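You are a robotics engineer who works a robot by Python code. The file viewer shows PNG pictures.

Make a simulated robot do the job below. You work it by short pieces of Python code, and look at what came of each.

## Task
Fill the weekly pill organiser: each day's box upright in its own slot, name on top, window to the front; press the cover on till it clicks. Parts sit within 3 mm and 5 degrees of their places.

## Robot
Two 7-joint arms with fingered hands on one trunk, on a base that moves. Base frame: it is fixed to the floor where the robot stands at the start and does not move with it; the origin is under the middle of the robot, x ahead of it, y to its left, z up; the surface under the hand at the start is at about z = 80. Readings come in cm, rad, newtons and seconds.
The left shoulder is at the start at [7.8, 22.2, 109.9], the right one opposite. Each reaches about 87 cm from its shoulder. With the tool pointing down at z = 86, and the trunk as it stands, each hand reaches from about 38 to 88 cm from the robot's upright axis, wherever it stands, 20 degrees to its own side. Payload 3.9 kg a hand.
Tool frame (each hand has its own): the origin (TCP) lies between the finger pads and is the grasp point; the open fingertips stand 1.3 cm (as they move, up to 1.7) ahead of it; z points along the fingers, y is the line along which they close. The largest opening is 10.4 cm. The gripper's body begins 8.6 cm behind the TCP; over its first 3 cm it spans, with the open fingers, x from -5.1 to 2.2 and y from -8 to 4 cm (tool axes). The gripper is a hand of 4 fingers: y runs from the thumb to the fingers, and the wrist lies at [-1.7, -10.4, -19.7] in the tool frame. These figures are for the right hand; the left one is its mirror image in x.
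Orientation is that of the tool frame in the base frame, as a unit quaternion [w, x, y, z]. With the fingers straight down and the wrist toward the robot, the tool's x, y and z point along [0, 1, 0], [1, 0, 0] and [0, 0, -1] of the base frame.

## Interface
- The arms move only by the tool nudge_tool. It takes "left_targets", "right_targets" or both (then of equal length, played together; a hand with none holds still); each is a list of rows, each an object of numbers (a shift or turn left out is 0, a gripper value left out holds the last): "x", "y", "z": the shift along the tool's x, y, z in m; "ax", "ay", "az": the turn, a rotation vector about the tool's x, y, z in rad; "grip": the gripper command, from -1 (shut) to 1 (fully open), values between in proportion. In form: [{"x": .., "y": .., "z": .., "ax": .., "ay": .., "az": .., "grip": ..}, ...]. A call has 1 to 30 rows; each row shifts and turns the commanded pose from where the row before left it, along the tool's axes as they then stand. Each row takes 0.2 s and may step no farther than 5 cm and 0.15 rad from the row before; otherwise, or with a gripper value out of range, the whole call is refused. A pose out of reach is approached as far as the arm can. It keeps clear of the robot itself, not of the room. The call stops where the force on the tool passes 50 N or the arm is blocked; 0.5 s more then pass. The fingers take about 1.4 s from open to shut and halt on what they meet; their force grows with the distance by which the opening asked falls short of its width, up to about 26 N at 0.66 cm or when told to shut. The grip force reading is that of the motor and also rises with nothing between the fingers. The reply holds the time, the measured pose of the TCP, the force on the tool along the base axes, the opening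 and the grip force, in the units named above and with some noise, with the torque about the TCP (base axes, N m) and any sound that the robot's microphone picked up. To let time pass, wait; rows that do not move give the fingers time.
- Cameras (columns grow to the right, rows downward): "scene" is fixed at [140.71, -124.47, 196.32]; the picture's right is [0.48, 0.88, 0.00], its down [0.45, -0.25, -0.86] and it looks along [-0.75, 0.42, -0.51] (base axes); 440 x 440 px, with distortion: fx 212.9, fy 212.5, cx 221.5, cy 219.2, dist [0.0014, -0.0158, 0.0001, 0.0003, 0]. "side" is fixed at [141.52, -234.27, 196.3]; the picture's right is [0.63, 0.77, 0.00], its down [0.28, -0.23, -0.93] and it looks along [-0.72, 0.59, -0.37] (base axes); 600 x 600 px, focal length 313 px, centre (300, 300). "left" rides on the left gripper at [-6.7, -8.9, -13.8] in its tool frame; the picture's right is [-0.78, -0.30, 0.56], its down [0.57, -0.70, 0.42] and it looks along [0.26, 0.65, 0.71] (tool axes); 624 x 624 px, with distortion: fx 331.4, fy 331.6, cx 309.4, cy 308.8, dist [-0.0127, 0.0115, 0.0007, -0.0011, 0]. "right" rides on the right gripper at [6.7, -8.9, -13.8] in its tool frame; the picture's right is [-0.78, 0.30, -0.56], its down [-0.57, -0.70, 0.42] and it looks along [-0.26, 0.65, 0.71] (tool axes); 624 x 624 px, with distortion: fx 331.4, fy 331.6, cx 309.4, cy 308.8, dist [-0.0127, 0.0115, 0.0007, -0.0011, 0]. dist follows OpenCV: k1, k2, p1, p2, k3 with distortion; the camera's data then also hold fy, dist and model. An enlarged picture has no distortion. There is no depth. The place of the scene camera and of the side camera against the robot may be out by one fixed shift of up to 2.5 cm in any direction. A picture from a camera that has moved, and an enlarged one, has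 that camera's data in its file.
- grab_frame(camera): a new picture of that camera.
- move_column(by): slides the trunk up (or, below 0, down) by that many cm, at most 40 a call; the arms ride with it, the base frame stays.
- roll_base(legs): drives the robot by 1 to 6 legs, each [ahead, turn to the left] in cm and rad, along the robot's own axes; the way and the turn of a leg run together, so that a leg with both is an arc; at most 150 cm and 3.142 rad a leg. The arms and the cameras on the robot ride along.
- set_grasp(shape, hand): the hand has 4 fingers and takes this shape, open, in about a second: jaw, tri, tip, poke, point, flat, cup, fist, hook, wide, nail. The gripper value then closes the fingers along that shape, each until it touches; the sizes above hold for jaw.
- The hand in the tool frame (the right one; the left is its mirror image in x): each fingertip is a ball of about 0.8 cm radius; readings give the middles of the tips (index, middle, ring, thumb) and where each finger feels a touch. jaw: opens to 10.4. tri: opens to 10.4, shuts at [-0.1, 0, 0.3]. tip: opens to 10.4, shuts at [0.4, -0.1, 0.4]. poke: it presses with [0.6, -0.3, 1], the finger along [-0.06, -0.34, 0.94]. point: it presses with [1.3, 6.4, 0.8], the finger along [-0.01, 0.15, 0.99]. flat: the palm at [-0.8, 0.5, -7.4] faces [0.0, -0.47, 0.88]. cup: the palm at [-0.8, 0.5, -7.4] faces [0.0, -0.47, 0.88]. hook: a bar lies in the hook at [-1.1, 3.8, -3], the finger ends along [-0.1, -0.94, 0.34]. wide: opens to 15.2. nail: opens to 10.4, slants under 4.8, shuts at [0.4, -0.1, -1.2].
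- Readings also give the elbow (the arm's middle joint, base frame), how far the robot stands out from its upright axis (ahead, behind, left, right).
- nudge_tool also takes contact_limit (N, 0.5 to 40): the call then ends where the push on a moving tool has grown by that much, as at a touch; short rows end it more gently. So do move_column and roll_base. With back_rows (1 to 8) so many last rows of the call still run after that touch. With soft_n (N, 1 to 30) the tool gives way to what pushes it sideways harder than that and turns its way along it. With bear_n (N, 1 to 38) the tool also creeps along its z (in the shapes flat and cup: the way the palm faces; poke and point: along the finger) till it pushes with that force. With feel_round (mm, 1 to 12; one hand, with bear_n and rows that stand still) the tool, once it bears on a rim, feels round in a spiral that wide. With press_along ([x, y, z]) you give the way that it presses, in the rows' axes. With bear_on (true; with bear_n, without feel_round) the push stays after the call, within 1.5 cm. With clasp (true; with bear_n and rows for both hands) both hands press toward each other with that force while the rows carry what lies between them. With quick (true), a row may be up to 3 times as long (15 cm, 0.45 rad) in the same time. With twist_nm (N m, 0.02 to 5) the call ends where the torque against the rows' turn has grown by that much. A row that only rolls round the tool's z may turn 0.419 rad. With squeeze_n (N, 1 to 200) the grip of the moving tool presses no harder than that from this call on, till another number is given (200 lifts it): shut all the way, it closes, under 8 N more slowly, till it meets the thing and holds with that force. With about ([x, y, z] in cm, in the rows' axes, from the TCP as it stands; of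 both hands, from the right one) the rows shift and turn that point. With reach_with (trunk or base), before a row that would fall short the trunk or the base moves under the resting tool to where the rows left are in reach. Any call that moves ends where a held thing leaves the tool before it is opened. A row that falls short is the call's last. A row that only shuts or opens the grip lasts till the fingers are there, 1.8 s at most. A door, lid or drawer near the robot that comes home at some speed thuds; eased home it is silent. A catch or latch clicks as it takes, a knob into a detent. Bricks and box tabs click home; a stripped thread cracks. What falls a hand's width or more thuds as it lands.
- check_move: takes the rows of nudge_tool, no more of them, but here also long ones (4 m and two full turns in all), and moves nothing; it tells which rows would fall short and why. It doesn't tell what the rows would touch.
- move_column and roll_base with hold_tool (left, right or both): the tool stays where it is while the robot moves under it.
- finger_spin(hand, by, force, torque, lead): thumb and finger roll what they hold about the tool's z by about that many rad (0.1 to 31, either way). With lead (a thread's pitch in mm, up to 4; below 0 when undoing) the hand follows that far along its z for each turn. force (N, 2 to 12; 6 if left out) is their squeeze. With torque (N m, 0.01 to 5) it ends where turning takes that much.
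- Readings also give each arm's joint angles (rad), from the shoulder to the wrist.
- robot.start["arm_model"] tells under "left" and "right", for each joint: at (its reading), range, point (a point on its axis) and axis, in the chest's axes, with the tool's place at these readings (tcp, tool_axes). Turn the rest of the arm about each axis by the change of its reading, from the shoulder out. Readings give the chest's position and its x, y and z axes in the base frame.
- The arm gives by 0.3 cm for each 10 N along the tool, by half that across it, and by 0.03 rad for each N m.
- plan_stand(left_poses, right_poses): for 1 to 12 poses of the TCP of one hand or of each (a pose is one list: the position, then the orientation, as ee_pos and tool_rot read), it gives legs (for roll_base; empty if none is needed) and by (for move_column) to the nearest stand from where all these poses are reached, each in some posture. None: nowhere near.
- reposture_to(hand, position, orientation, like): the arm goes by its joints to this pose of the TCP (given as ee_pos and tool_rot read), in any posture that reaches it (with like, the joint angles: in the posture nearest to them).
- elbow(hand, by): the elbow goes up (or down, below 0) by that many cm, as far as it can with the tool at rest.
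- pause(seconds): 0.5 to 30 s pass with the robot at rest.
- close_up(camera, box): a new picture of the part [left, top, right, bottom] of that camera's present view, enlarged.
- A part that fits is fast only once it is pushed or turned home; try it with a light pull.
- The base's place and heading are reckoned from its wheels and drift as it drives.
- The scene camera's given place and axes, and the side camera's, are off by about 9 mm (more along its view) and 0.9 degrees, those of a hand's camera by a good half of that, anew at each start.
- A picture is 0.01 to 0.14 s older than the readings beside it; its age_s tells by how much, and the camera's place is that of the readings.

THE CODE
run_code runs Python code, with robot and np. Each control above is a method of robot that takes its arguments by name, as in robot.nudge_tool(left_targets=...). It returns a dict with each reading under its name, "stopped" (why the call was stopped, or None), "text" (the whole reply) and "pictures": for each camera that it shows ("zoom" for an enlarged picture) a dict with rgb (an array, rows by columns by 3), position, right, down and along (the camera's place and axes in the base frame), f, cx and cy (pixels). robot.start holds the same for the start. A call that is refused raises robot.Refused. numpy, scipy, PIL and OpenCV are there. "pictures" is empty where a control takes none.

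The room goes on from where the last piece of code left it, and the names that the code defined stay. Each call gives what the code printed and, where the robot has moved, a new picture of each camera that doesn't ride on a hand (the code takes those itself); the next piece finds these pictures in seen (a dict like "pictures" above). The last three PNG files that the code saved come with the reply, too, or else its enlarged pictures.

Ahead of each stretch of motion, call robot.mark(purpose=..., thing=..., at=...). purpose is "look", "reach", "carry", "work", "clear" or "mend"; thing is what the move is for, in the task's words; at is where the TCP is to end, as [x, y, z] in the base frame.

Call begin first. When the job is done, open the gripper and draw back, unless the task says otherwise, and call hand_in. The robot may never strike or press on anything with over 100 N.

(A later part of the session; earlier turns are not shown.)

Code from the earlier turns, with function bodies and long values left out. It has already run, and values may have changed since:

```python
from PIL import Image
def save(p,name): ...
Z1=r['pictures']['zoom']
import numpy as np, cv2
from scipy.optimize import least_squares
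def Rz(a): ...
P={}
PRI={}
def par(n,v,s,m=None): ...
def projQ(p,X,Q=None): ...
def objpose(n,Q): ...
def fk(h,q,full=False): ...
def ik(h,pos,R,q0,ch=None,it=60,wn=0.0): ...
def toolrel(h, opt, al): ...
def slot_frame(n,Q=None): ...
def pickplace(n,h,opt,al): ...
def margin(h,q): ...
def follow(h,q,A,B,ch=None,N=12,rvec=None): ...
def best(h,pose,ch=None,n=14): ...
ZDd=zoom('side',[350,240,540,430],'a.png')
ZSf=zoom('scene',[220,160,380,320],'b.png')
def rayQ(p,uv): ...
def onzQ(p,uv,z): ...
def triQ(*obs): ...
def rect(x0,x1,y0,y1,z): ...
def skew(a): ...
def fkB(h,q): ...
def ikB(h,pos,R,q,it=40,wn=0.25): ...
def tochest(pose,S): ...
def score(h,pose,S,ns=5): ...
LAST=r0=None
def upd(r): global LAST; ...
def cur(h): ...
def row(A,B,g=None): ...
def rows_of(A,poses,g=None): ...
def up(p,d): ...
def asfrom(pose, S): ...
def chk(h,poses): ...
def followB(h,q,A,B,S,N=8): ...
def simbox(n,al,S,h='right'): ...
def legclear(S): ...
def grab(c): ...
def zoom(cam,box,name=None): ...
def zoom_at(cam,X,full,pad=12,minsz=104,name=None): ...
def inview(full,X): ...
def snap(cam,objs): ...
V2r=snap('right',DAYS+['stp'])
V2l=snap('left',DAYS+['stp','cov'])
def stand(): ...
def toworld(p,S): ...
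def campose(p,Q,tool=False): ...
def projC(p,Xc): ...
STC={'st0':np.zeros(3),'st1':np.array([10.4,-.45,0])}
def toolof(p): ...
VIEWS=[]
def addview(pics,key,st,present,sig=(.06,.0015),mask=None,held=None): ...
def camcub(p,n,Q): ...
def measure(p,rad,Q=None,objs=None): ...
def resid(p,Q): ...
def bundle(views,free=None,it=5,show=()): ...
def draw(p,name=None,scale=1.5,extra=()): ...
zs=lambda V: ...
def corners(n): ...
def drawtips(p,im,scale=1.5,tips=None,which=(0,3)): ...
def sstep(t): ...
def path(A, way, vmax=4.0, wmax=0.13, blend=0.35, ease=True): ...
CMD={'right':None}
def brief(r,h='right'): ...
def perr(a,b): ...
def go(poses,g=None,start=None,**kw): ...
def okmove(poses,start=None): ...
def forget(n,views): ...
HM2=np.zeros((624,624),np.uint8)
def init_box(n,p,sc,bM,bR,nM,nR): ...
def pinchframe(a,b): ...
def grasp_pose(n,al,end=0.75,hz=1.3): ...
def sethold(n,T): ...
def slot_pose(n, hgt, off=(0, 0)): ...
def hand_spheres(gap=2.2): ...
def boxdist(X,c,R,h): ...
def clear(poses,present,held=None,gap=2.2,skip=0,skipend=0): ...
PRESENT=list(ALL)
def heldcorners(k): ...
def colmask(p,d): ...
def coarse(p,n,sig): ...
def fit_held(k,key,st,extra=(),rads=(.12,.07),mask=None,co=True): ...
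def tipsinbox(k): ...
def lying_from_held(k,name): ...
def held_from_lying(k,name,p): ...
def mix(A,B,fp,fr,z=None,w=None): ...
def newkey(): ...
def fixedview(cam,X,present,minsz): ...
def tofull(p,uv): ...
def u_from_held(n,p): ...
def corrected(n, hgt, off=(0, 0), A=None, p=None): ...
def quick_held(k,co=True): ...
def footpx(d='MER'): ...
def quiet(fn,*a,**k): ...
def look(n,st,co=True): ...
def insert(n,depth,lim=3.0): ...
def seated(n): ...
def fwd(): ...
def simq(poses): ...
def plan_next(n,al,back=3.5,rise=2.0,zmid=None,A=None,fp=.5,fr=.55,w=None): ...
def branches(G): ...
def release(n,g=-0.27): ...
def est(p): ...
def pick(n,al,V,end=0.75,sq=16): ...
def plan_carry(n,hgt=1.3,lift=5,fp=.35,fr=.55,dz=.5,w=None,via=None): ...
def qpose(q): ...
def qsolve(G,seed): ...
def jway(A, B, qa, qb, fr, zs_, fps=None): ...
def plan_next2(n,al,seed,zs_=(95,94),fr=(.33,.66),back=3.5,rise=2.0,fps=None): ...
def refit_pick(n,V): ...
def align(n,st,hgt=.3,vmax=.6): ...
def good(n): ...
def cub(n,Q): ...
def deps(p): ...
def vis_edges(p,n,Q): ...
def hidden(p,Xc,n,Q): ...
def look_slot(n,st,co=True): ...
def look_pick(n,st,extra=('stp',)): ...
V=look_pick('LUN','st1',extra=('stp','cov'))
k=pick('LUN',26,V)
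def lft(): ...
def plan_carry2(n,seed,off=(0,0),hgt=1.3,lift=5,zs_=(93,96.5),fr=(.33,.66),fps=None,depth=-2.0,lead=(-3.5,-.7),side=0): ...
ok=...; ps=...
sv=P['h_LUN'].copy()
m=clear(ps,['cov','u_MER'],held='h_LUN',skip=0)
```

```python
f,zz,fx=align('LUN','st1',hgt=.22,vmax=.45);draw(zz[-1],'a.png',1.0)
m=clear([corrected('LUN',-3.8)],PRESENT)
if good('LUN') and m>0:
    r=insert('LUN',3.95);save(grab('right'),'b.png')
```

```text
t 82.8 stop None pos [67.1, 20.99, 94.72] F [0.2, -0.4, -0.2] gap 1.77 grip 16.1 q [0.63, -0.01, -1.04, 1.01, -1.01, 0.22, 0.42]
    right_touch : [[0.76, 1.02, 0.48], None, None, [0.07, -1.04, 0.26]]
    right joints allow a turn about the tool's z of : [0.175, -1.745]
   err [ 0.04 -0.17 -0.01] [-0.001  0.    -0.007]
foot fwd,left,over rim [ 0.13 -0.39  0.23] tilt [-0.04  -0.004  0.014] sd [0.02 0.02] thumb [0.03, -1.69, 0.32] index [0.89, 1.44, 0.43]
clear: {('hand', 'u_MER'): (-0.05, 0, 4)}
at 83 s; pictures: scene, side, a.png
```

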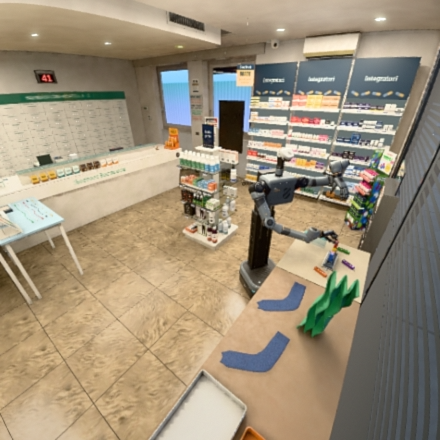

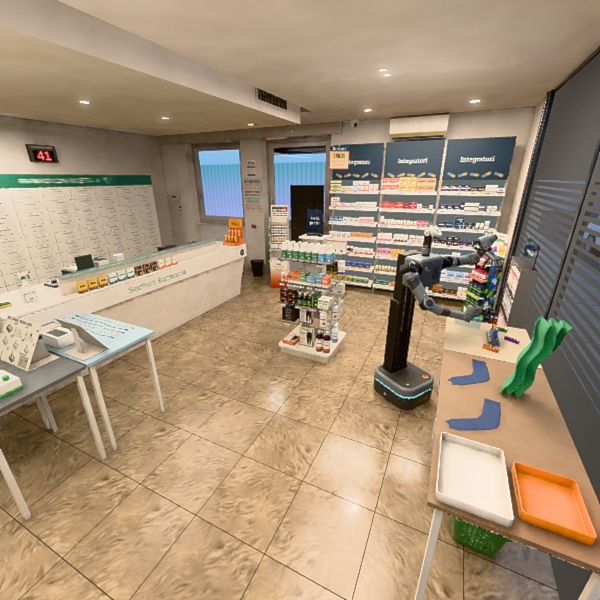

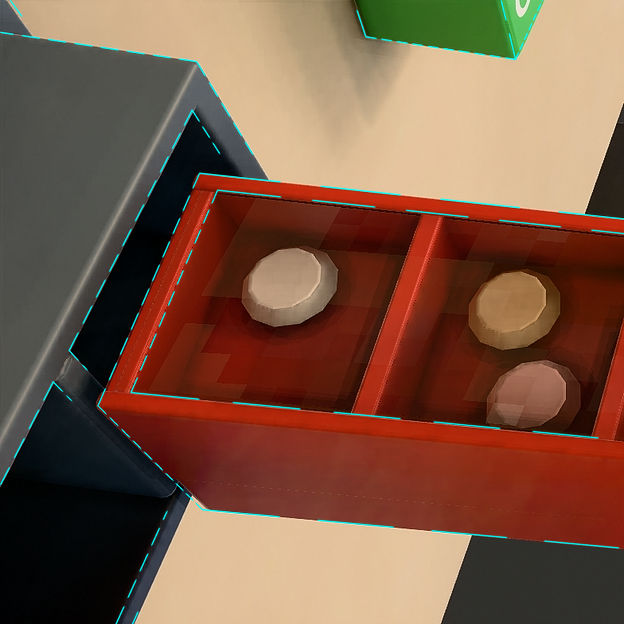

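```python
f,zz,fx=align('LUN','st1',hgt=.18,vmax=.25);draw(zz[-1],'a.png',1.0)
def maxdepth(n,need=.15):
    for d in np.arange(3.8,1.5,-.1):
        if min(quiet(clear,[corrected(n,-d)],PRESENT,gap=g) for g in(2.2,2.7))>need: return d+(0.15 if d>3.75 else 0)
d=maxdepth('LUN');print(d)
if good('LUN'):
    r=insert('LUN',d);zoom('right',[120,250,380,510],'b.png')
```

```text
t 83.5 stop None pos [67.07, 20.78, 94.66] F [0.9, -0.7, 0.5] gap 1.77 grip 16.1 q [0.6, -0.03, -1.0, 1.01, -1.0, 0.24, 0.38]
    right_touch : [[0.76, 1.01, 0.44], None, None, [0.05, -1.1, 0.31]]
    right joints allow a turn about the tool's z of : [0.175, -1.745]
   err [ 0.1  -0.34 -0.03] [-0.001 -0.003 -0.   ]
foot fwd,left,over rim [ 0.01 -0.07  0.22] tilt [ 0.001 -0.004  0.006] sd [0.02 0.02] thumb [0.03, -1.69, 0.32] index [0.89, 1.44, 0.43]
2.1999999999999984
t 85.4 stop None pos [67.03, 20.91, 92.36] F [-1.0, -0.6, -1.3] gap 1.77 grip 15.4 q [0.58, -0.06, -1.04, 0.95, -0.8, 0.22, 0.17]
    right_touch : [[0.7, 1.02, 0.34], None, None, [0.06, -1.07, 0.35]]
    right joints allow a turn about the tool's z of : [0.0, -1.396]
   err [ 0.06 -0.29  0.09] [-0.003 -0.003 -0.004]
foot now about -2.08
at 85 s; pictures: scene, side, a.png, b.png
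```

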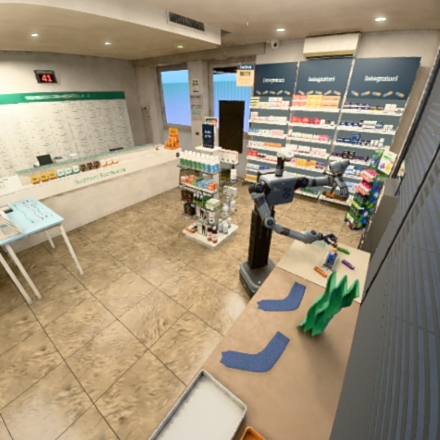

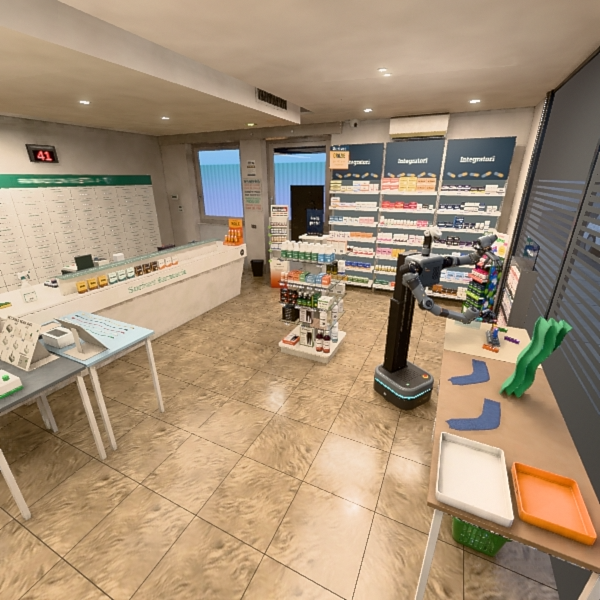

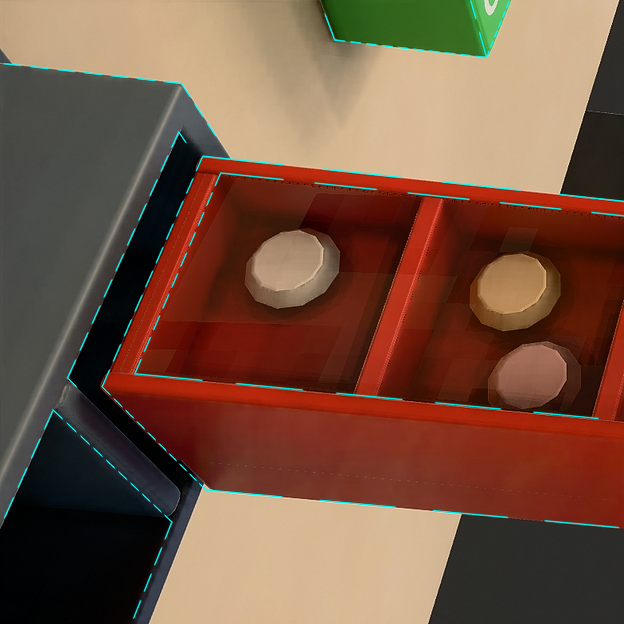

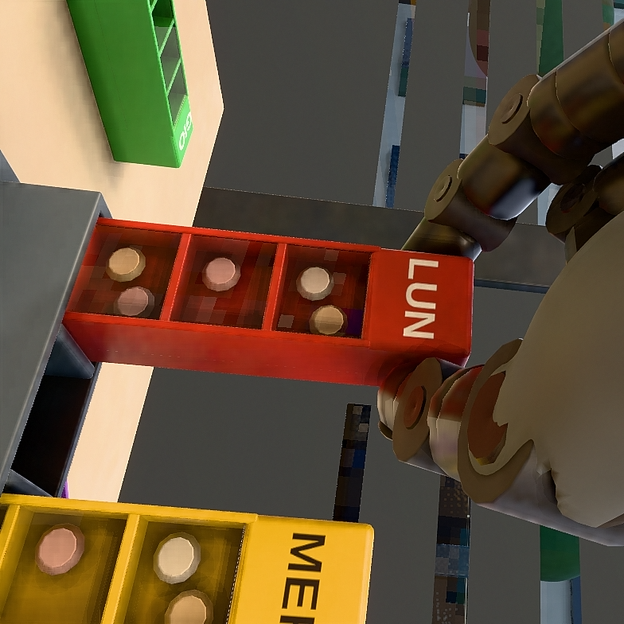

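```python
r=release('LUN',-0.48);zoom('right',[120,250,380,510],'a.png');seated('LUN')
def pickplace(n,h,opt,al):
    G=grasp_pose(n,np.degrees(al));c,R,_=cub(n,P);cs,Rs,_=cub('s_'+n,P);Rb=Rs@np.c_[[0,0,1],[0,1,0],[-1,0,0]];dR=Rb@R.T
    return G,(cs+[0,0,5]+dR@(G[0]-c),dR@G[1])
def legclear(S):
    out=[]
    for x,y,th,dz in S:
        d=99
        for L in([35.3,25.1],[56.8,-21.5]):
            v=Rz(-th)[:2,:2]@(np.array(L)-[x,y]); a=np.maximum(np.abs(v)-[13.5,11],0); d=min(d,np.linalg.norm(a)-10-2.8)
        out.append(d)
    return np.array(out)
SB=np.array([(x,y,th,dz) for x in(19,22,25) for y in(-9,-6.5,-4) for th in(0.3,0.5,0.65,0.8) for dz in(19.6,26)],float)
SB=SB[legclear(SB)>3.0]
res={(n,al):simbox(n,al,SB)[0] for n,al in[('MAR',20),('DOM',12),('DOM',18),('GIO',6),('GIO',14)]}
tot=np.min([res['MAR',20],res['DOM',12],res['GIO',6]],0)
for i in np.argsort(-tot)[:14]: print(SB[i],round(legclear(SB[i:i+1])[0],1),' '.join(f'{k[0]}{k[1]}:{v[i]:.2f}' for k,v in res.items()))
print('rack foot',onzQ(V2l['full'],(540/1.5,875/1.5),0),'display foot',triQ((ZSf,(372,192)),(ZDd,(420,262))),onzQ(ZSf,(365,192),0),onzQ(ZSf,(340,172),0))
```

```text
t 86.9 stop None pos [67.04, 20.92, 92.36] F [0.4, 0.5, 0.5] gap 2.67 grip 0.0 q [0.58, -0.06, -1.04, 0.95, -0.8, 0.22, 0.17]
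    left_mean force : [0.03, 0.01, 0.11]
    right_mean force : [-0.04, -0.02, -0.04]
    right joints allow a turn about the tool's z of : [0.0, -1.396]
[22.  -4.   0.8 26. ] 3.8 MAR20:0.37 DOM12:0.41 DOM18:0.49 GIO6:0.66 GIO14:0.31
[22.  -6.5  0.8 26. ] 5.7 MAR20:0.40 DOM12:0.37 DOM18:0.47 GIO6:0.53 GIO14:-4.47
[19.  -9.   0.8 19.6] 9.5 MAR20:0.34 DOM12:0.50 DOM18:0.48 GIO6:0.51 GIO14:-4.40
[19.   -4.    0.65 19.6 ] 4.4 MAR20:0.34 DOM12:0.55 DOM18:0.33 GIO6:0.35 GIO14:-4.61
[19.  -6.5  0.8 19.6] 7.7 MAR20:0.31 DOM12:0.53 DOM18:0.49 GIO6:0.56 GIO14:0.33
[22.   -6.5   0.65 19.6 ] 4.5 MAR20:0.30 DOM12:0.53 DOM18:0.48 GIO6:0.56 GIO14:-4.50
[25.  -6.5  0.8 26. ] 3.9 MAR20:0.33 DOM12:0.29 DOM18:0.40 GIO6:0.67 GIO14:0.33
[19.  -4.   0.8 19.6] 5.9 MAR20:0.28 DOM12:0.50 DOM18:0.46 GIO6:0.31 GIO14:0.45
[22.  -9.   0.8 19.6] 7.7 MAR20:0.28 DOM12:0.40 DOM18:0.46 GIO6:0.56 GIO14:0.33
[25.   -9.    0.65 19.6 ] 5.5 MAR20:0.28 DOM12:0.51 DOM18:0.46 GIO6:0.48 GIO14:-4.51
[19.  -4.   0.8 26. ] 5.9 MAR20:0.43 DOM12:0.53 DOM18:-0.05 GIO6:0.26 GIO14:-4.61
[22.  -6.5  0.8 19.6] 5.7 MAR20:0.25 DOM12:0.42 DOM18:0.43 GIO6:0.51 GIO14:0.45
[25.   -6.5   0.65 19.6 ] 3.1 MAR20:0.24 DOM12:0.46 DOM18:0.42 GIO6:0.55 GIO14:0.37
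[25.  -9.   0.8 26. ] 6.1 MAR20:0.24 DOM12:0.29 DOM18:0.37 GIO6:0.46 GIO14:-4.34
rack foot [58.828 91.947  0.   ] display foot (array([ 10.632, 171.009,  24.373]), [0.53, 0.53]) [-10.889 209.586   0.   ] [-33.131 217.497   0.   ]
at 87 s; pictures: scene, side, a.png
```

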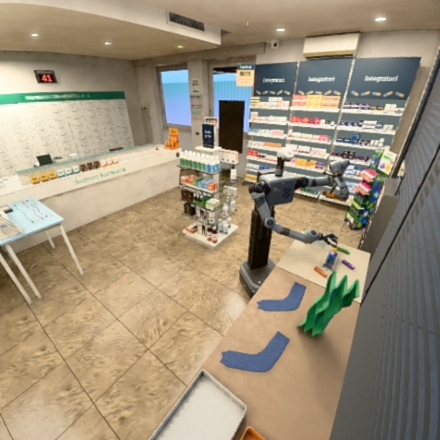

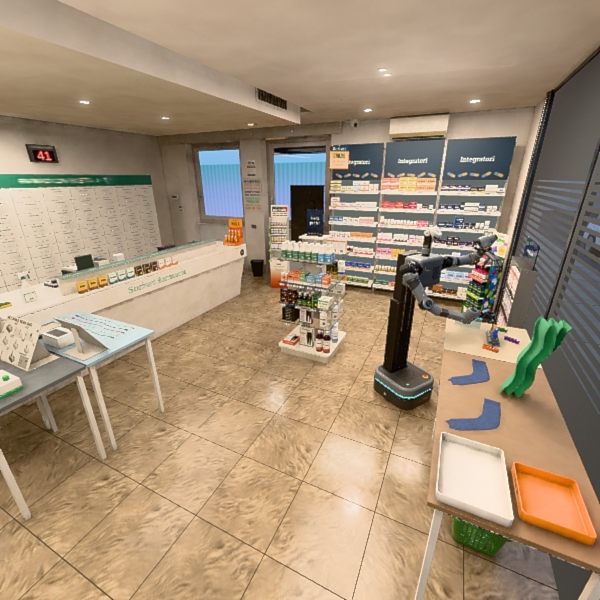

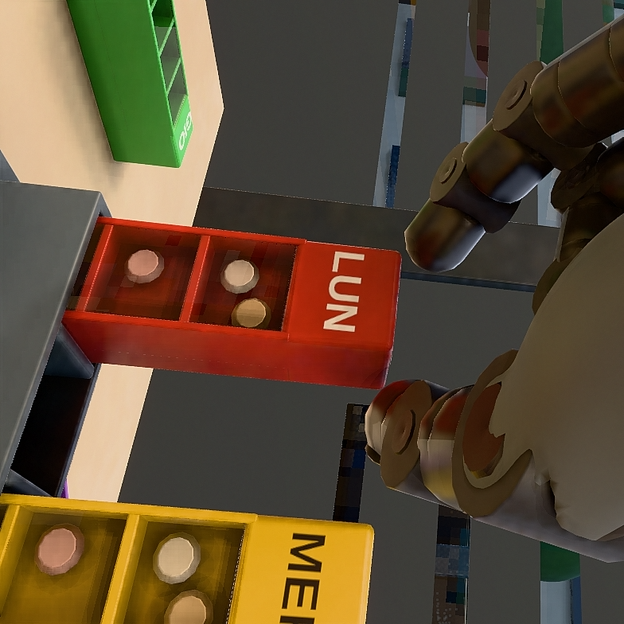

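```python
print('green',onzQ(V2l['full'],(790/1.5,158/1.5),80),onzQ(V2l['full'],(850/1.5,158/1.5),80),triQ((V2r['full'],(800/1.5,238/1.5)),(Z1,(240,220))))
S0=stand()[0];SBv=np.array([19.8,-6.5,0.8,S0[3]])
def carry_pose(pose,Sf,St):
    R=Rz(St[2]-Sf[2]);return R@(pose[0]-[Sf[0],Sf[1],0])+[St[0],St[1],0],R@pose[1]
G=grasp_pose('GIO',12);hi=(G[0]+[-4,-3,21],G[1]);hiA=carry_pose(hi,SBv,S0);print(hi[0],hiA[0])
A=CMD['right'];W1=(A[0]-fwd()*3+[0,0,4],A[1]);qa=np.array(LAST['right_joint angles']);qb=qsolve(hiA,[1.2,0.5,-1.0,1.2,1.4,-1.0,-0.3]);print(qb)
ps=path(A,[W1]+jway(W1,hiA,qa,qb,(.33,.66),(100,102.5))+[hiA],vmax=3.5,wmax=.14,blend=.45);print(len(ps))
clear(ps,PRESENT,gap=3.5,skip=1);okmove(ps);simq(ps)
# and the way down to GIO as it would be from the new stand
down=[carry_pose(p,SBv,S0) for p in path(hi,[(G[0]-G[1][:,2]*8,G[1]),G])];okmove(ps[::2]+[ps[-1]]+down);simq(ps+down)
Image.fromarray(np.zeros((8,8,3),np.uint8)).save('a.png')
```

```text
green [106.153 -41.097  80.   ] [ 98.043 -43.093  80.   ] (array([107.275, -43.846, 129.576]), [3.09, 3.09])
[ 68.616  32.708 102.582] [ 70.715 -17.1   102.582]
[ 0.963  0.854 -0.909  1.614  1.469 -1.033 -0.003]
16
clear: {}
check: every row is in reach
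sim margin 0.41 err 0.0 q end [ 1.21  0.97 -1.25  1.62  1.69 -0.82 -0.01] elbow [ 36.375 -43.957 128.044]
check: every row is in reach
sim margin 0.41 err 0.0 q end [ 1.04  0.37 -1.15  0.63  1.83 -0.78 -0.69] elbow [ 40.644 -30.509 117.078]
at 87 s; pictures: scene, side, a.png
```

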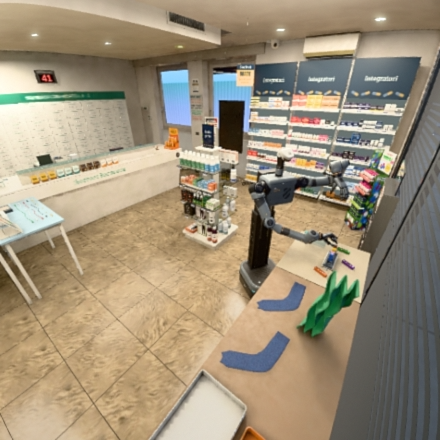

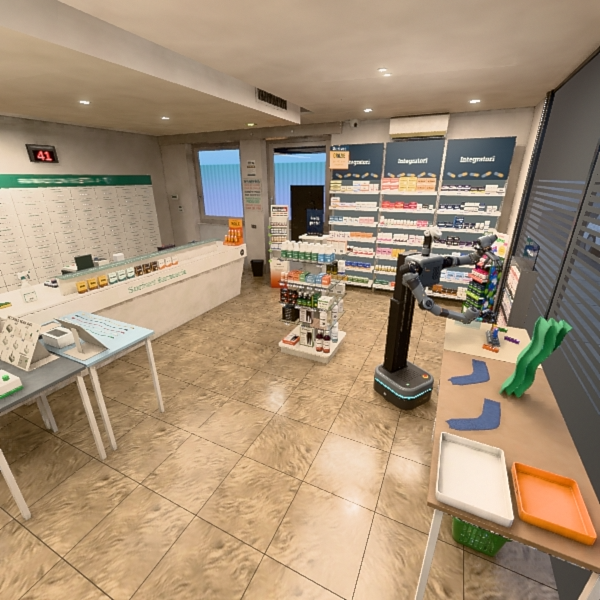

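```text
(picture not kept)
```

```python
G=grasp_pose('MAR',20);pre3=(G[0]-G[1][:,2]*8,G[1])
hd=np.arctan2(SBv[1]-S0[1],SBv[0]-S0[0]);dist=np.hypot(*(SBv[:2]-S0[:2]));legs=[[0,float(hd-S0[2])],[float(dist),0],[0,float(SBv[2]-hd)]];print(legs)
traj=[np.r_[S0[:2],t,S0[3]] for t in np.linspace(S0[2],hd,5)]+[np.r_[S0[:2]+(SBv[:2]-S0[:2])*t,hd,S0[3]] for t in(.33,.66,1)]+[np.r_[SBv[:2],t,S0[3]] for t in np.linspace(hd,SBv[2],10)]
W1=(A[0]-fwd()*3+[0,0,3],A[1])
for fr,pos in((.3,(69,0,97)),(.45,(68,-2,97)),(.45,(70,-4,97))):
    H=(np.array(pos,float),mix(W1,pre3,0,fr)[1]);ps=path(A,[W1,H],vmax=3.5,wmax=.14,blend=.45)
    virt=[carry_pose(H,s,S0) for s in traj]+[carry_pose(p,SBv,S0) for p in path(H,[pre3,G])]
    print(fr,pos,len(ps));clear(ps+path(H,[pre3]),PRESENT,gap=3.5,skip=1);okmove(ps+virt);simq(ps+virt[:18]);simq(ps+virt)
```

```text
[[0, -0.4246947375547018], [11.217718128032992, 0], [0, 1.3706947375547018]]
0.3 (69, 0, 97) 9
clear: {}
check: every row is in reach
sim margin 0.24 err 0.0 q end [ 0.18  1.98 -1.22  2.28 -1.39 -0.59  2.09] elbow [ 11.321 -51.025 138.606]
sim margin 0.02 err 44.54 q end [-1.13  2.55 -0.06  1.38 -1.91 -0.68  2.98] elbow [ 26.595 -45.457 142.058]
0.45 (68, -2, 97) 9
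clear: {}
check: every row is in reach
sim margin 0.22 err 0.0 q end [ 0.26  2.09 -1.22  2.29 -1.54 -0.4   2.5 ] elbow [ 10.749 -49.75  141.665]
sim margin 0.02 err 44.54 q end [-1.13  2.55 -0.06  1.38 -1.91 -0.68  2.98] elbow [ 26.595 -45.457 142.058]
0.45 (70, -4, 97) 10
clear: {}
check: every row is in reach
sim margin 0.06 err 0.0 q end [-1.09  1.28  0.25  2.2  -0.92  0.11  1.41] elbow [ -3.81  -47.074 128.453]
sim margin 0.06 err 0.0 q end [ 0.18  1.25 -0.83  1.13 -0.73  0.84  1.87] elbow [ 15.764 -50.57  118.842]
at 87 s; pictures: scene, side
```

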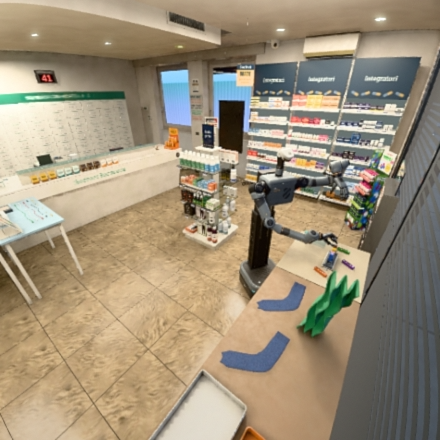

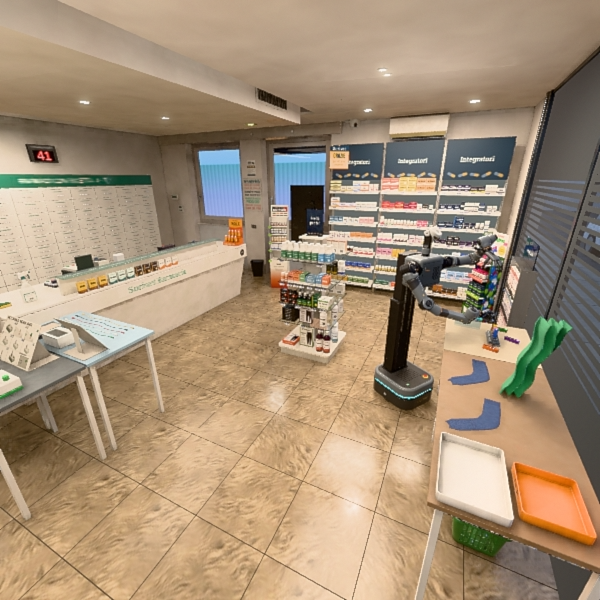

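```python
A=CMD['right'];W1=(A[0]-fwd()*3+[0,0,4],A[1])
ps=path(A,[W1]+jway(W1,hiA,qa,qb,(.33,.66),(100,102.5))+[hiA],vmax=3.8,wmax=.14,blend=.45)
robot.mark(purpose='reach',thing='GIO box',at=grasp_pose('GIO',12)[0].tolist())
r=go(ps,g=[-0.48]*3+[-0.22]*(len(ps)-3))
V6l=snap('left',['stp','cov','GIO','DOM','MAR']);V6r=snap('right',['stp','MAR','DOM'])
z=V6l['stp'];z['present']=PRESENT;draw(z,'b.png',1.1)
if not r['stopped']:
    r=upd(robot.roll_base(legs=legs));brief(r);print(r['robot x, y, heading'],r['chest position'],r['left_ee_pos']);CMD['right']=None
    V7r=snap('right',['stp','cov','GIO','DOM']);f=V7r['full'];f['present']=PRESENT;draw(f,'a.png',1.3)
```

```text
t 90.4 stop None pos [70.72, -17.14, 102.69] F [0.4, -0.6, -0.1] gap 3.94 grip 0.0 q [1.06, 0.91, -1.05, 1.62, 1.56, -0.94, 0.01]
    right joints allow a turn about the tool's z of : [2.793, -1.222]
   err [ 0.01 -0.04  0.11] [-0.002 -0.004  0.002]
t 96.3 stop None pos [69.37, 31.55, 102.58] F [-0.6, -0.6, -0.2] gap 3.94 grip 0.1 q [1.08, 0.92, -1.07, 1.61, 1.57, -0.93, 0.0]
[19.74, -6.54, 0.773] [19.61, -6.62, 129.56] [30.57, 42.52, 130.5]
at 96 s; pictures: scene, side, b.png, a.png
```

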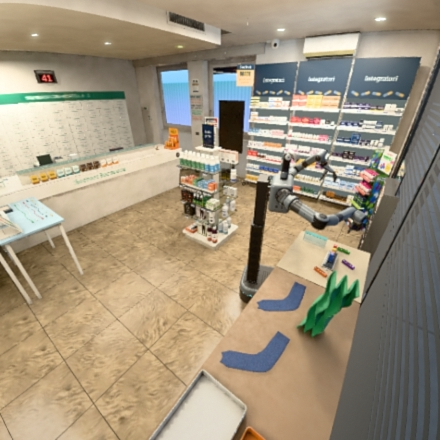

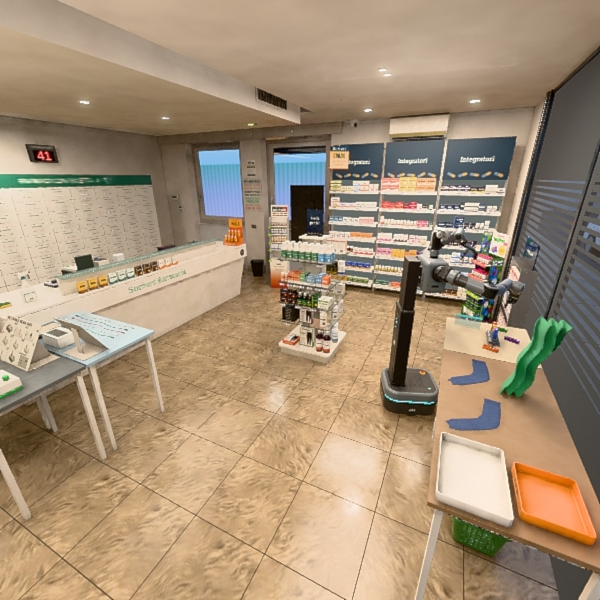

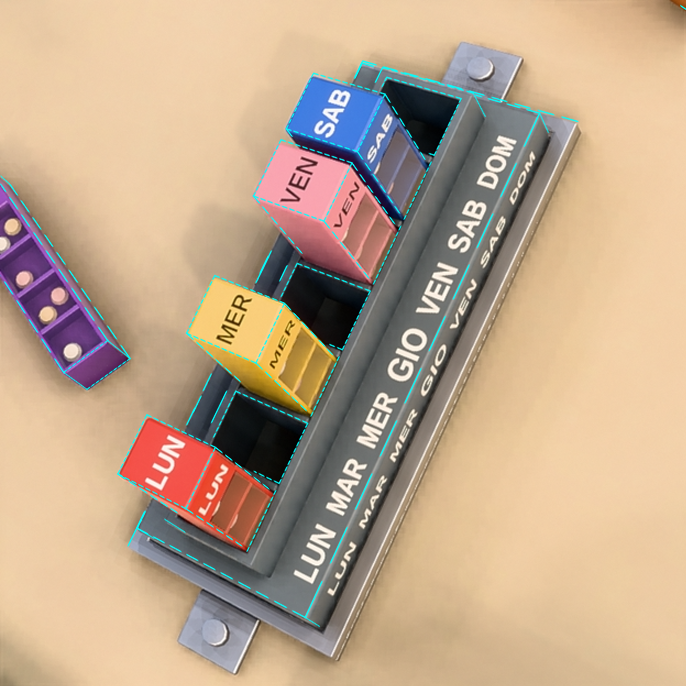

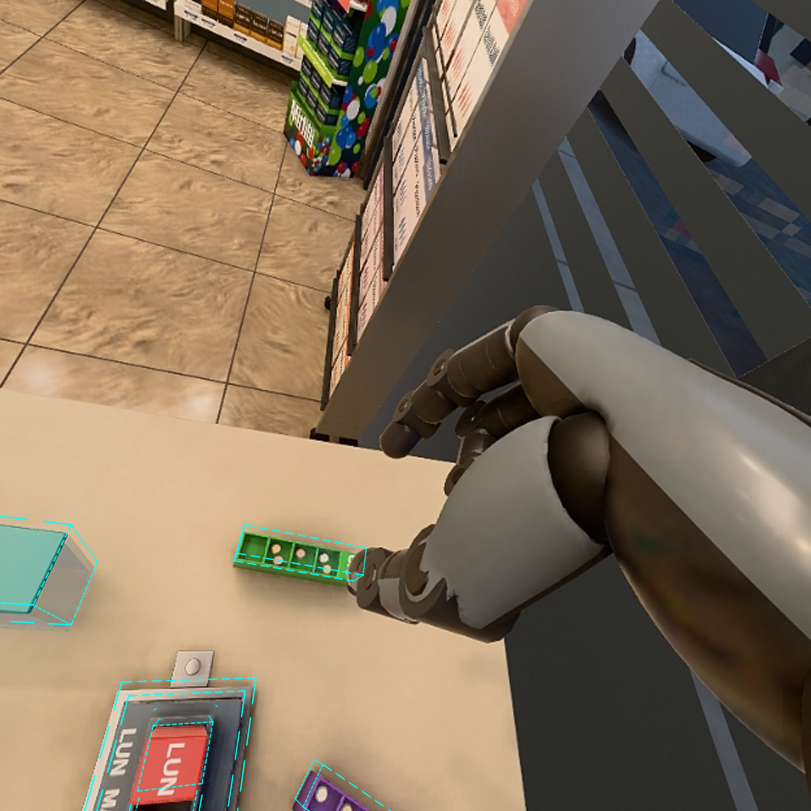

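```python
STC['st2']=np.array([19.74,-6.54,0]);par('st2',[0,0,0],[1,1,.02])
zz=zs(V7r)+[V7r['full']];addview(zz,'k70','st2',PRESENT,mask=HM2)
f=V7r['full'];cs=lambda n,u:(lambda c,R,h:c+R@(np.array(u)*h))(*cub(n,P))
man=[(cs('GIO',(-1,1,1)),(242,533)),(cs('cov',(1,-1,1)),(68,534)),(cs('plt',(1,1,1)),(253,686)),(cs('u_LUN',(1,1,-1)),(207,728))]
def fm(x):
    Q=dict(P);Q['st2']=x;return np.concatenate([projQ(f,X,Q)[0]-np.array(uv)/1.3 for X,uv in man])
s=least_squares(fm,np.zeros(3));P['st2']=s.x;print(s.x,s.fun)
for rad in(.25,.12,.08):
    for p in zz: measure(p,rad,objs=[m for m in PRESENT if m[:2]!='u_'])
    bundle(zz,free=['st2','k70'],it=3,show=['st2','k70'] if rad==.08 else ())
draw(V7r['stp'],'a.png',1.2);draw(V7r['GIO'],'b.png',1.0);draw(V7r['cov'] if 'cov' in V7r else f,'c.png',1.0);
```

```text
[-0.035  0.286  0.003] [ 0.607 -2.889 -1.223 -2.15   0.142 -1.073  1.209  3.459]
n 184 median |r| 0.56
n 178 median |r| 0.22
n 176 median |r| 0.17
  st2 [0.091, 0.08, 0.008] +- [0.093, 0.104, 0.002]
  k70 [0.0, 0.0, 0.136, 0.0, -0.001, 0.0] +- [0.06, 0.06, 0.026, 0.001, 0.001, 0.001]
at 96 s; pictures: a.png, b.png, c.png
```

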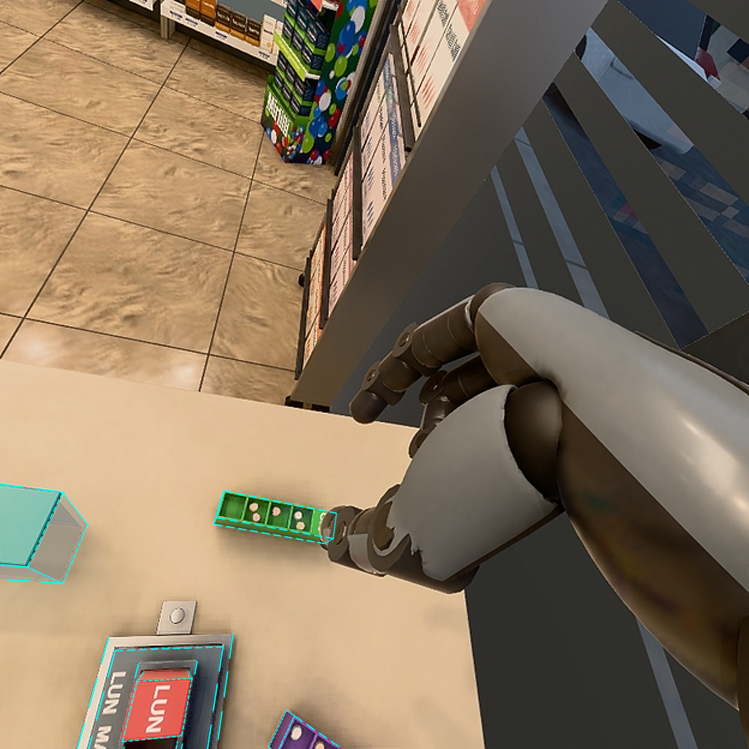

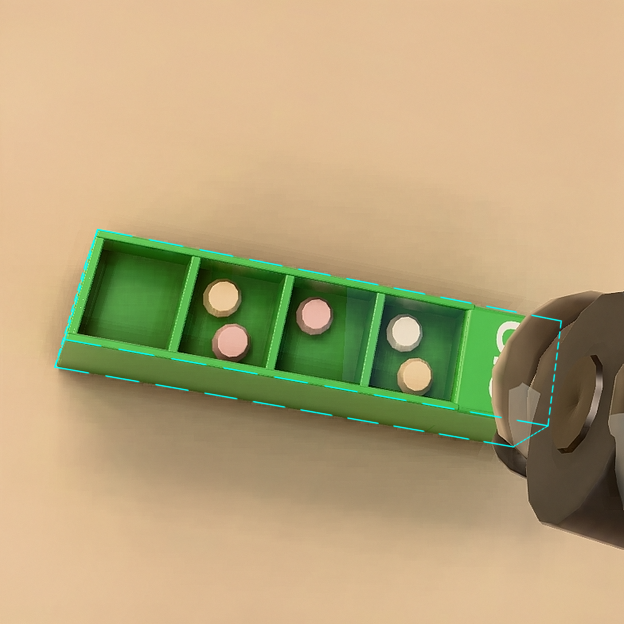

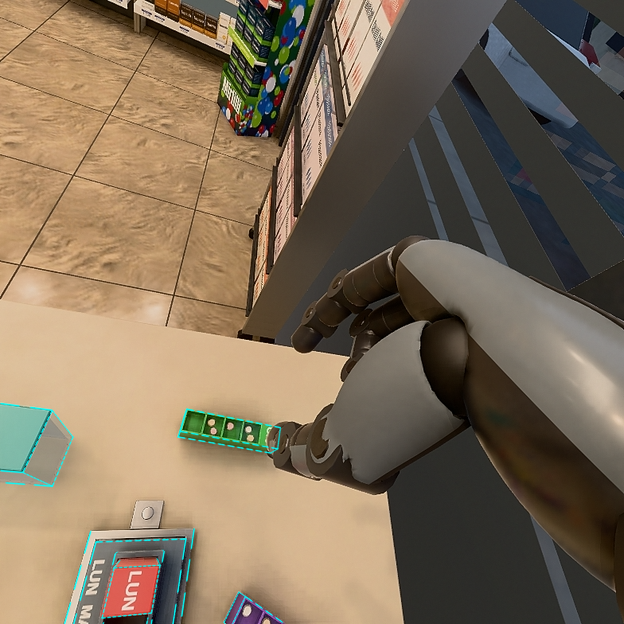

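```python
e=P['st2'].copy();c=STC['st2']
for n in['org','cov','GIO','DOM','MAR']:
    v=P[n];x=c+Rz(-e[2])@(np.array([v[0],v[1],0])-c-[e[0],e[1],0]);par(n,[x[0],x[1],v[2]-e[2]],[20,20,3])
STC['stfix']=c;t=-Rz(-e[2])@[e[0],e[1],0];par('stfix',[t[0],t[1],-e[2]],.01);del P['st2']
_fv=fixedview
def fixedview(cam,X,present,minsz):
    seen[cam]['stand']='stfix';z=_fv(cam,X,present,minsz);z['stand']='stfix';return z
OLDVIEWS=list(VIEWS);VIEWS.clear()
A=cur('right');G=grasp_pose('GIO',12);pre=(G[0]-G[1][:,2]*3.2,G[1]);pre3=(G[0]-G[1][:,2]*8,G[1])
ps=path(A,[pre3,pre],vmax=3.5,blend=.45);clear(ps+[G],PRESENT,gap=4);simq(ps+[G])
def forearm(poses):
    S=stand();q=np.array([LAST['right_joint angles']]);out=9
    for ps_ in poses:
        p,R=tochest(ps_,S);q,e,m,pts=ikB('right',p,R,q,it=8,wn=0.1);X=np.linspace(toworld(pts[0,3],S),toworld(pts[0,5],S),12)
        out=min(out,min((boxdist(X,*cub(n,P))-5).min() for n in PRESENT if n[:2]!='s_'),(X[:,2]-85).min())
    print('forearm clear',round(out,1))
forearm(ps+[G])
if okmove(ps+[G]):
    robot.mark(purpose='reach',thing='GIO box',at=G[0].tolist())
    r=go(ps);V=look_pick('GIO','st2',extra=('stp','cov'))
```

```text
clear: {('hand', 'table'): (0.35, 7, 0), ('hand', 'GIO'): (0.82, 7, 3)}
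sim margin 0.51 err 0.0 q end [ 1.03  0.29 -1.03  0.54  1.72 -0.83 -0.73] elbow [ 60.531   0.749 116.702]
forearm clear 9
check: every row is in reach
t 98.2 stop None pos [73.54, 35.26, 84.77] F [-0.2, 0.4, -0.2] gap 3.94 grip 0.1 q [1.02, 0.4, -1.02, 0.73, 1.67, -0.86, -0.61]
    right joints allow a turn about the tool's z of : [1.92, 0.0]
   err [ 0.02 -0.1   0.06] [0.003 0.005 0.001]
Traceback (most recent call last):
  File "code77", line 21, in <module>
    r=go(ps);V=look_pick('GIO','st2',extra=('stp','cov'))
               ~~~~~~~~~^^^^^^^^^^^^^^^^^^^^^^^^^^^^^^^^^
  File "code66", line 10, in look_pick
    quiet(bundle,zz,free=[key],it=3)
    ~~~~~^^^^^^^^^^^^^^^^^^^^^^^^^^^
  File "code45", line 4, in quiet
    with contextlib.redirect_stdout(io.StringIO()): return fn(*a,**k)
                                                           ~~^^^^^^^^
  File "code24", line 153, in bundle
    allr=np.concatenate(allr);print('n',len(allr),'median |r|',round(float(np.median(np.abs(allr))),2))
ValueError: need at least one array to concatenate
at 98 s; pictures: scene, side, 387_zoom.png
```

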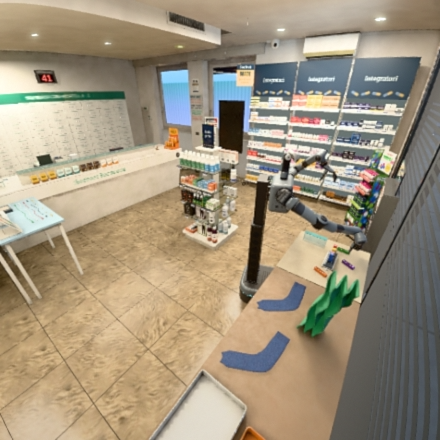

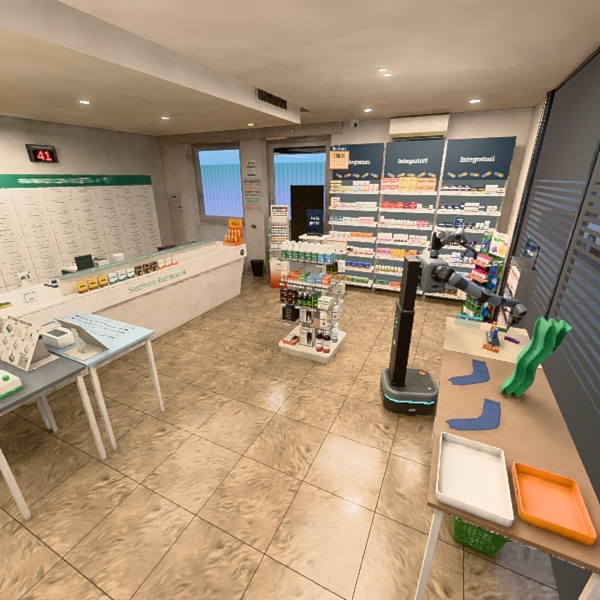

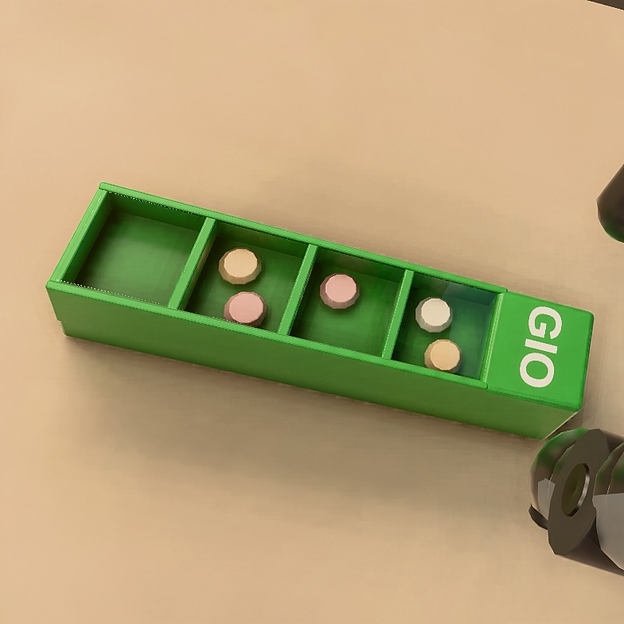

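```python
def look_pick(n,st,extra=('stp',)):
    key=newkey();V=snap('right',[n]+list(extra));zz=zs(V);addview(zz,key,st,PRESENT,mask=HM2);old=P[n].copy();z=V[n]
    for rad in(.2,.1):
        for p in zz: measure(p,rad,objs=[m for m in PRESENT if m!=n and m[:2]!='u_'])
        if sum(len(m[1]) for p in zz for m in p['M'])>25: quiet(bundle,zz,free=[key],it=3)
    coarse(z,n,np.array([1,1,.2]))
    if np.abs(P[n]-old)[:2].max()>.4: print('BOX HAS MOVED',P[n]-old);PRI[n]=(P[n].copy(),PRI[n][1])
    else: P[n][2]=old[2]
    for rad in(.18,.1,.07):
        for p in zz: measure(p,rad,objs=[m for m in PRESENT if m[:2]!='u_'])
        quiet(bundle,zz,free=[n,key],it=3)
    print(n,'moved by',np.round(P[n]-old,3),'key',np.round(P[key],3));Image.fromarray(drawtips(z,draw(z,scale=1.1),1.1)).save('b.png');return V
V=look_pick('GIO','st2',extra=())
if np.abs(P['GIO']-PRI['GIO'][0]).max()<.4:
    k=pick('GIO',12,V);TP=LAST['t']
    if k:
        A=CMD['right'];B=slot_pose('GIO',7.6)
        ps=path(A,[up(A,7),mix(A,B,.3,.5,z=B[0][2]),B],vmax=3.0,wmax=.12,blend=.45);print(len(ps))
        clear(ps,PRESENT,held=k,skip=2);ok=okmove(ps+[slot_pose('GIO',-2)]);simq(ps+path(B,[slot_pose('GIO',-2)]));forearm(ps+path(B,[slot_pose('GIO',-2)]))
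```

```text
GIO moved by [ 0.088  0.126 -0.004] key [-0.    -0.     0.094 -0.     0.     0.   ]
check: every row is in reach
t 99.3 stop None pos [72.85, 35.43, 81.64] F [0.3, 0.7, -0.1] gap 3.94 grip 0.2 q [1.04, 0.24, -0.96, 0.45, 1.7, -0.86, -0.79]
    right joints allow a turn about the tool's z of : [0.0, 0.0]
   err [-0.11  0.13  0.06] [0.003 0.003 0.005]
t 101.0 stop None pos [72.88, 35.39, 81.63] F [-0.2, -0.2, 0.2] gap 1.81 grip 15.9 q [1.04, 0.24, -0.96, 0.46, 1.7, -0.86, -0.79]
    left_mean force : [-0.05, 0.03, -0.05]
    right_mean force : [0.06, 0.0, 0.11]
    right_touch : [[0.56, 1.04, 0.36], None, None, [-0.04, -0.99, 0.26]]
    right joints allow a turn about the tool's z of : [0.0, 0.0]
[[0.87, 1.53, 0.42], [-1.13, -0.3, -5.07], [-2.93, -0.78, -5.93], [-0.24, -1.64, 0.22]]
tips in box frame [array([ 4.152,  1.525, -0.   ]), array([ 4.11 , -1.838,  0.071])] touch [array([4.278, 0.956, 0.009]), array([ 4.144, -1.158,  0.051])]
[ 4.132 -1.338  1.257 -0.001 -0.013  0.122]
17
clear: {('box', 'u_MER'): (1.31, 14, 0), ('box', 'u_VEN'): (1.5, 16, 0), ('box', 'u_LUN'): (1.57, 13, 2)}
check: every row is in reach
sim margin 0.38 err 0.0 q end [-0.05  1.04 -0.83  1.79 -1.74 -0.66  1.32] elbow [ 57.454 -34.17  112.8  ]
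forearm clear 9
at 101 s; pictures: scene, side, b.png, a.png
```

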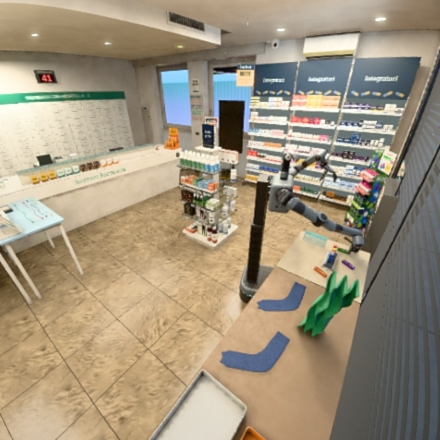

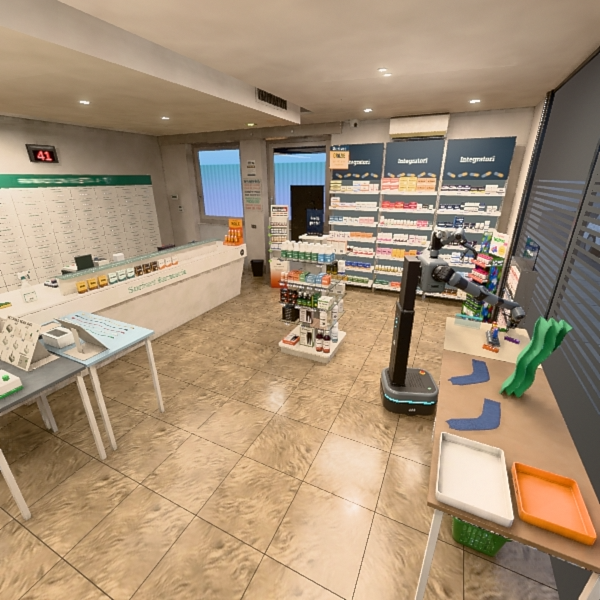

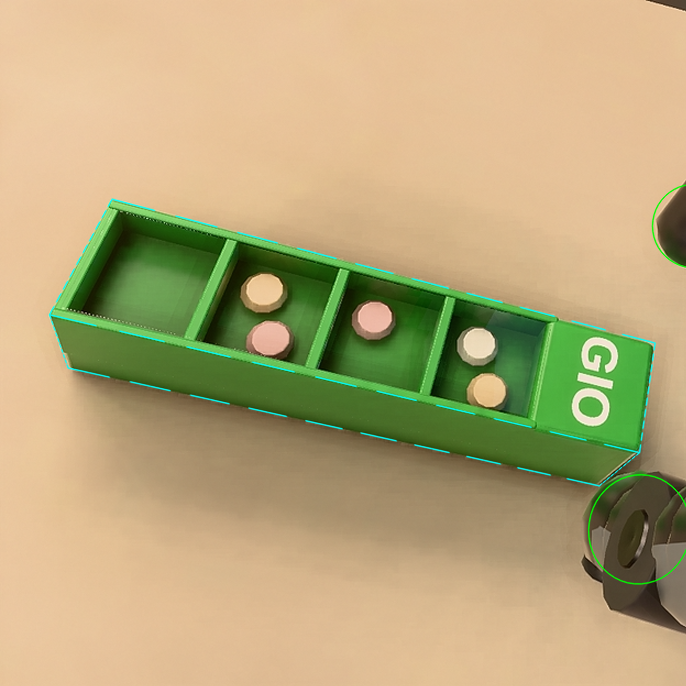

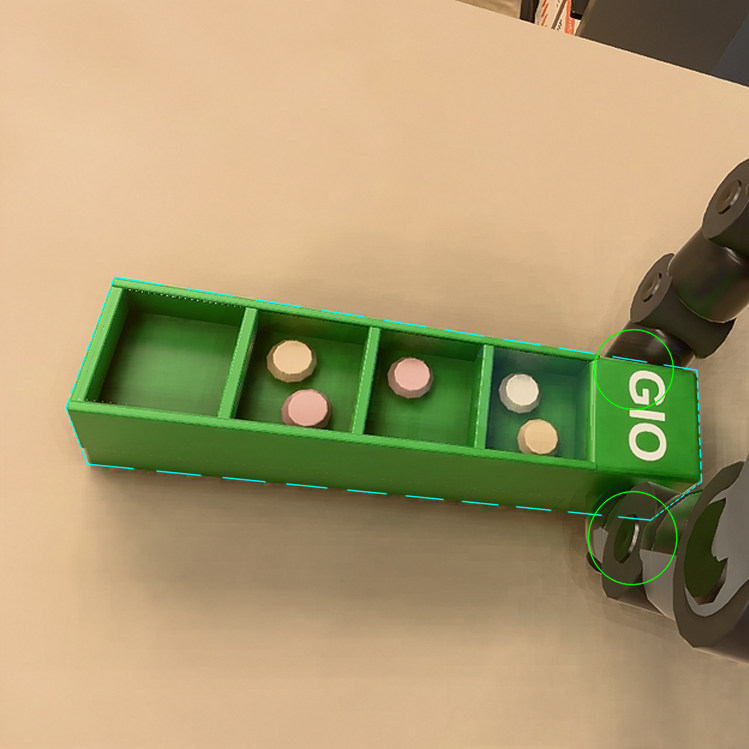

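```python
ps=path(A,[up(A,7),mix(A,B,.3,.5,z=B[0][2]+1.8),B],vmax=2.2,wmax=.085,blend=.45);print(len(ps));m=clear(ps,PRESENT,held=k,skip=2)
def settle():
    w=TP+7.8-LAST['t']
    if w>0: upd(robot.pause(seconds=float(max(.5,w))))
robot.mark(purpose='carry',thing='GIO box',at=slot_pose('GIO',-2)[0].tolist())
r=go(ps);print(r['right_fingertips'][3]);settle();print(LAST['t'],LAST['right_fingertips'][3])
f,zz,fx=look('GIO','st2');draw(zz[0],'a.png',1.2);draw(fx[0],'b.png',1.5);save(f,'c.png');print(P[zz[0]['key']],P[fx[0]['key']],P[fx[1]['key']])
```

```text
23
clear: {('box', 'u_MER'): (1.48, 21, 2), ('box', 'u_VEN'): (1.5, 22, 0), ('box', 'u_LUN'): (2.18, 18, 2)}
t 106.1 stop None pos [70.16, 13.56, 102.11] F [-0.5, 0.8, -0.2] gap 1.77 grip 16.5 q [-0.07, 1.24, -0.75, 2.09, -1.41, -0.65, 1.08]
    right_touch : [[0.65, 1.12, 0.38], None, None, [0.25, -1.02, 0.23]]
    right joints allow a turn about the tool's z of : [2.967, -3.665]
   err [-0.17  0.08 -0.03] [-0.     0.006 -0.003]
[0.12, -1.59, 0.19]
108.8 [-0.16, -1.59, 0.12]
foot fwd,left,over rim [ 0.09 -0.22  7.71] tilt [-0.065 -0.019 -0.022] sd [0.02 0.07] thumb [-0.16, -1.59, 0.12] index [0.75, 1.53, 0.43]
[-0.075 -0.022  0.052  0.001 -0.     0.   ] [ 0.006  0.094 -0.045  0.004  0.001  0.   ] [ 0.007 -0.118 -0.007  0.004 -0.001  0.003]
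at 109 s; pictures: scene, side, a.png, b.png, c.png
```

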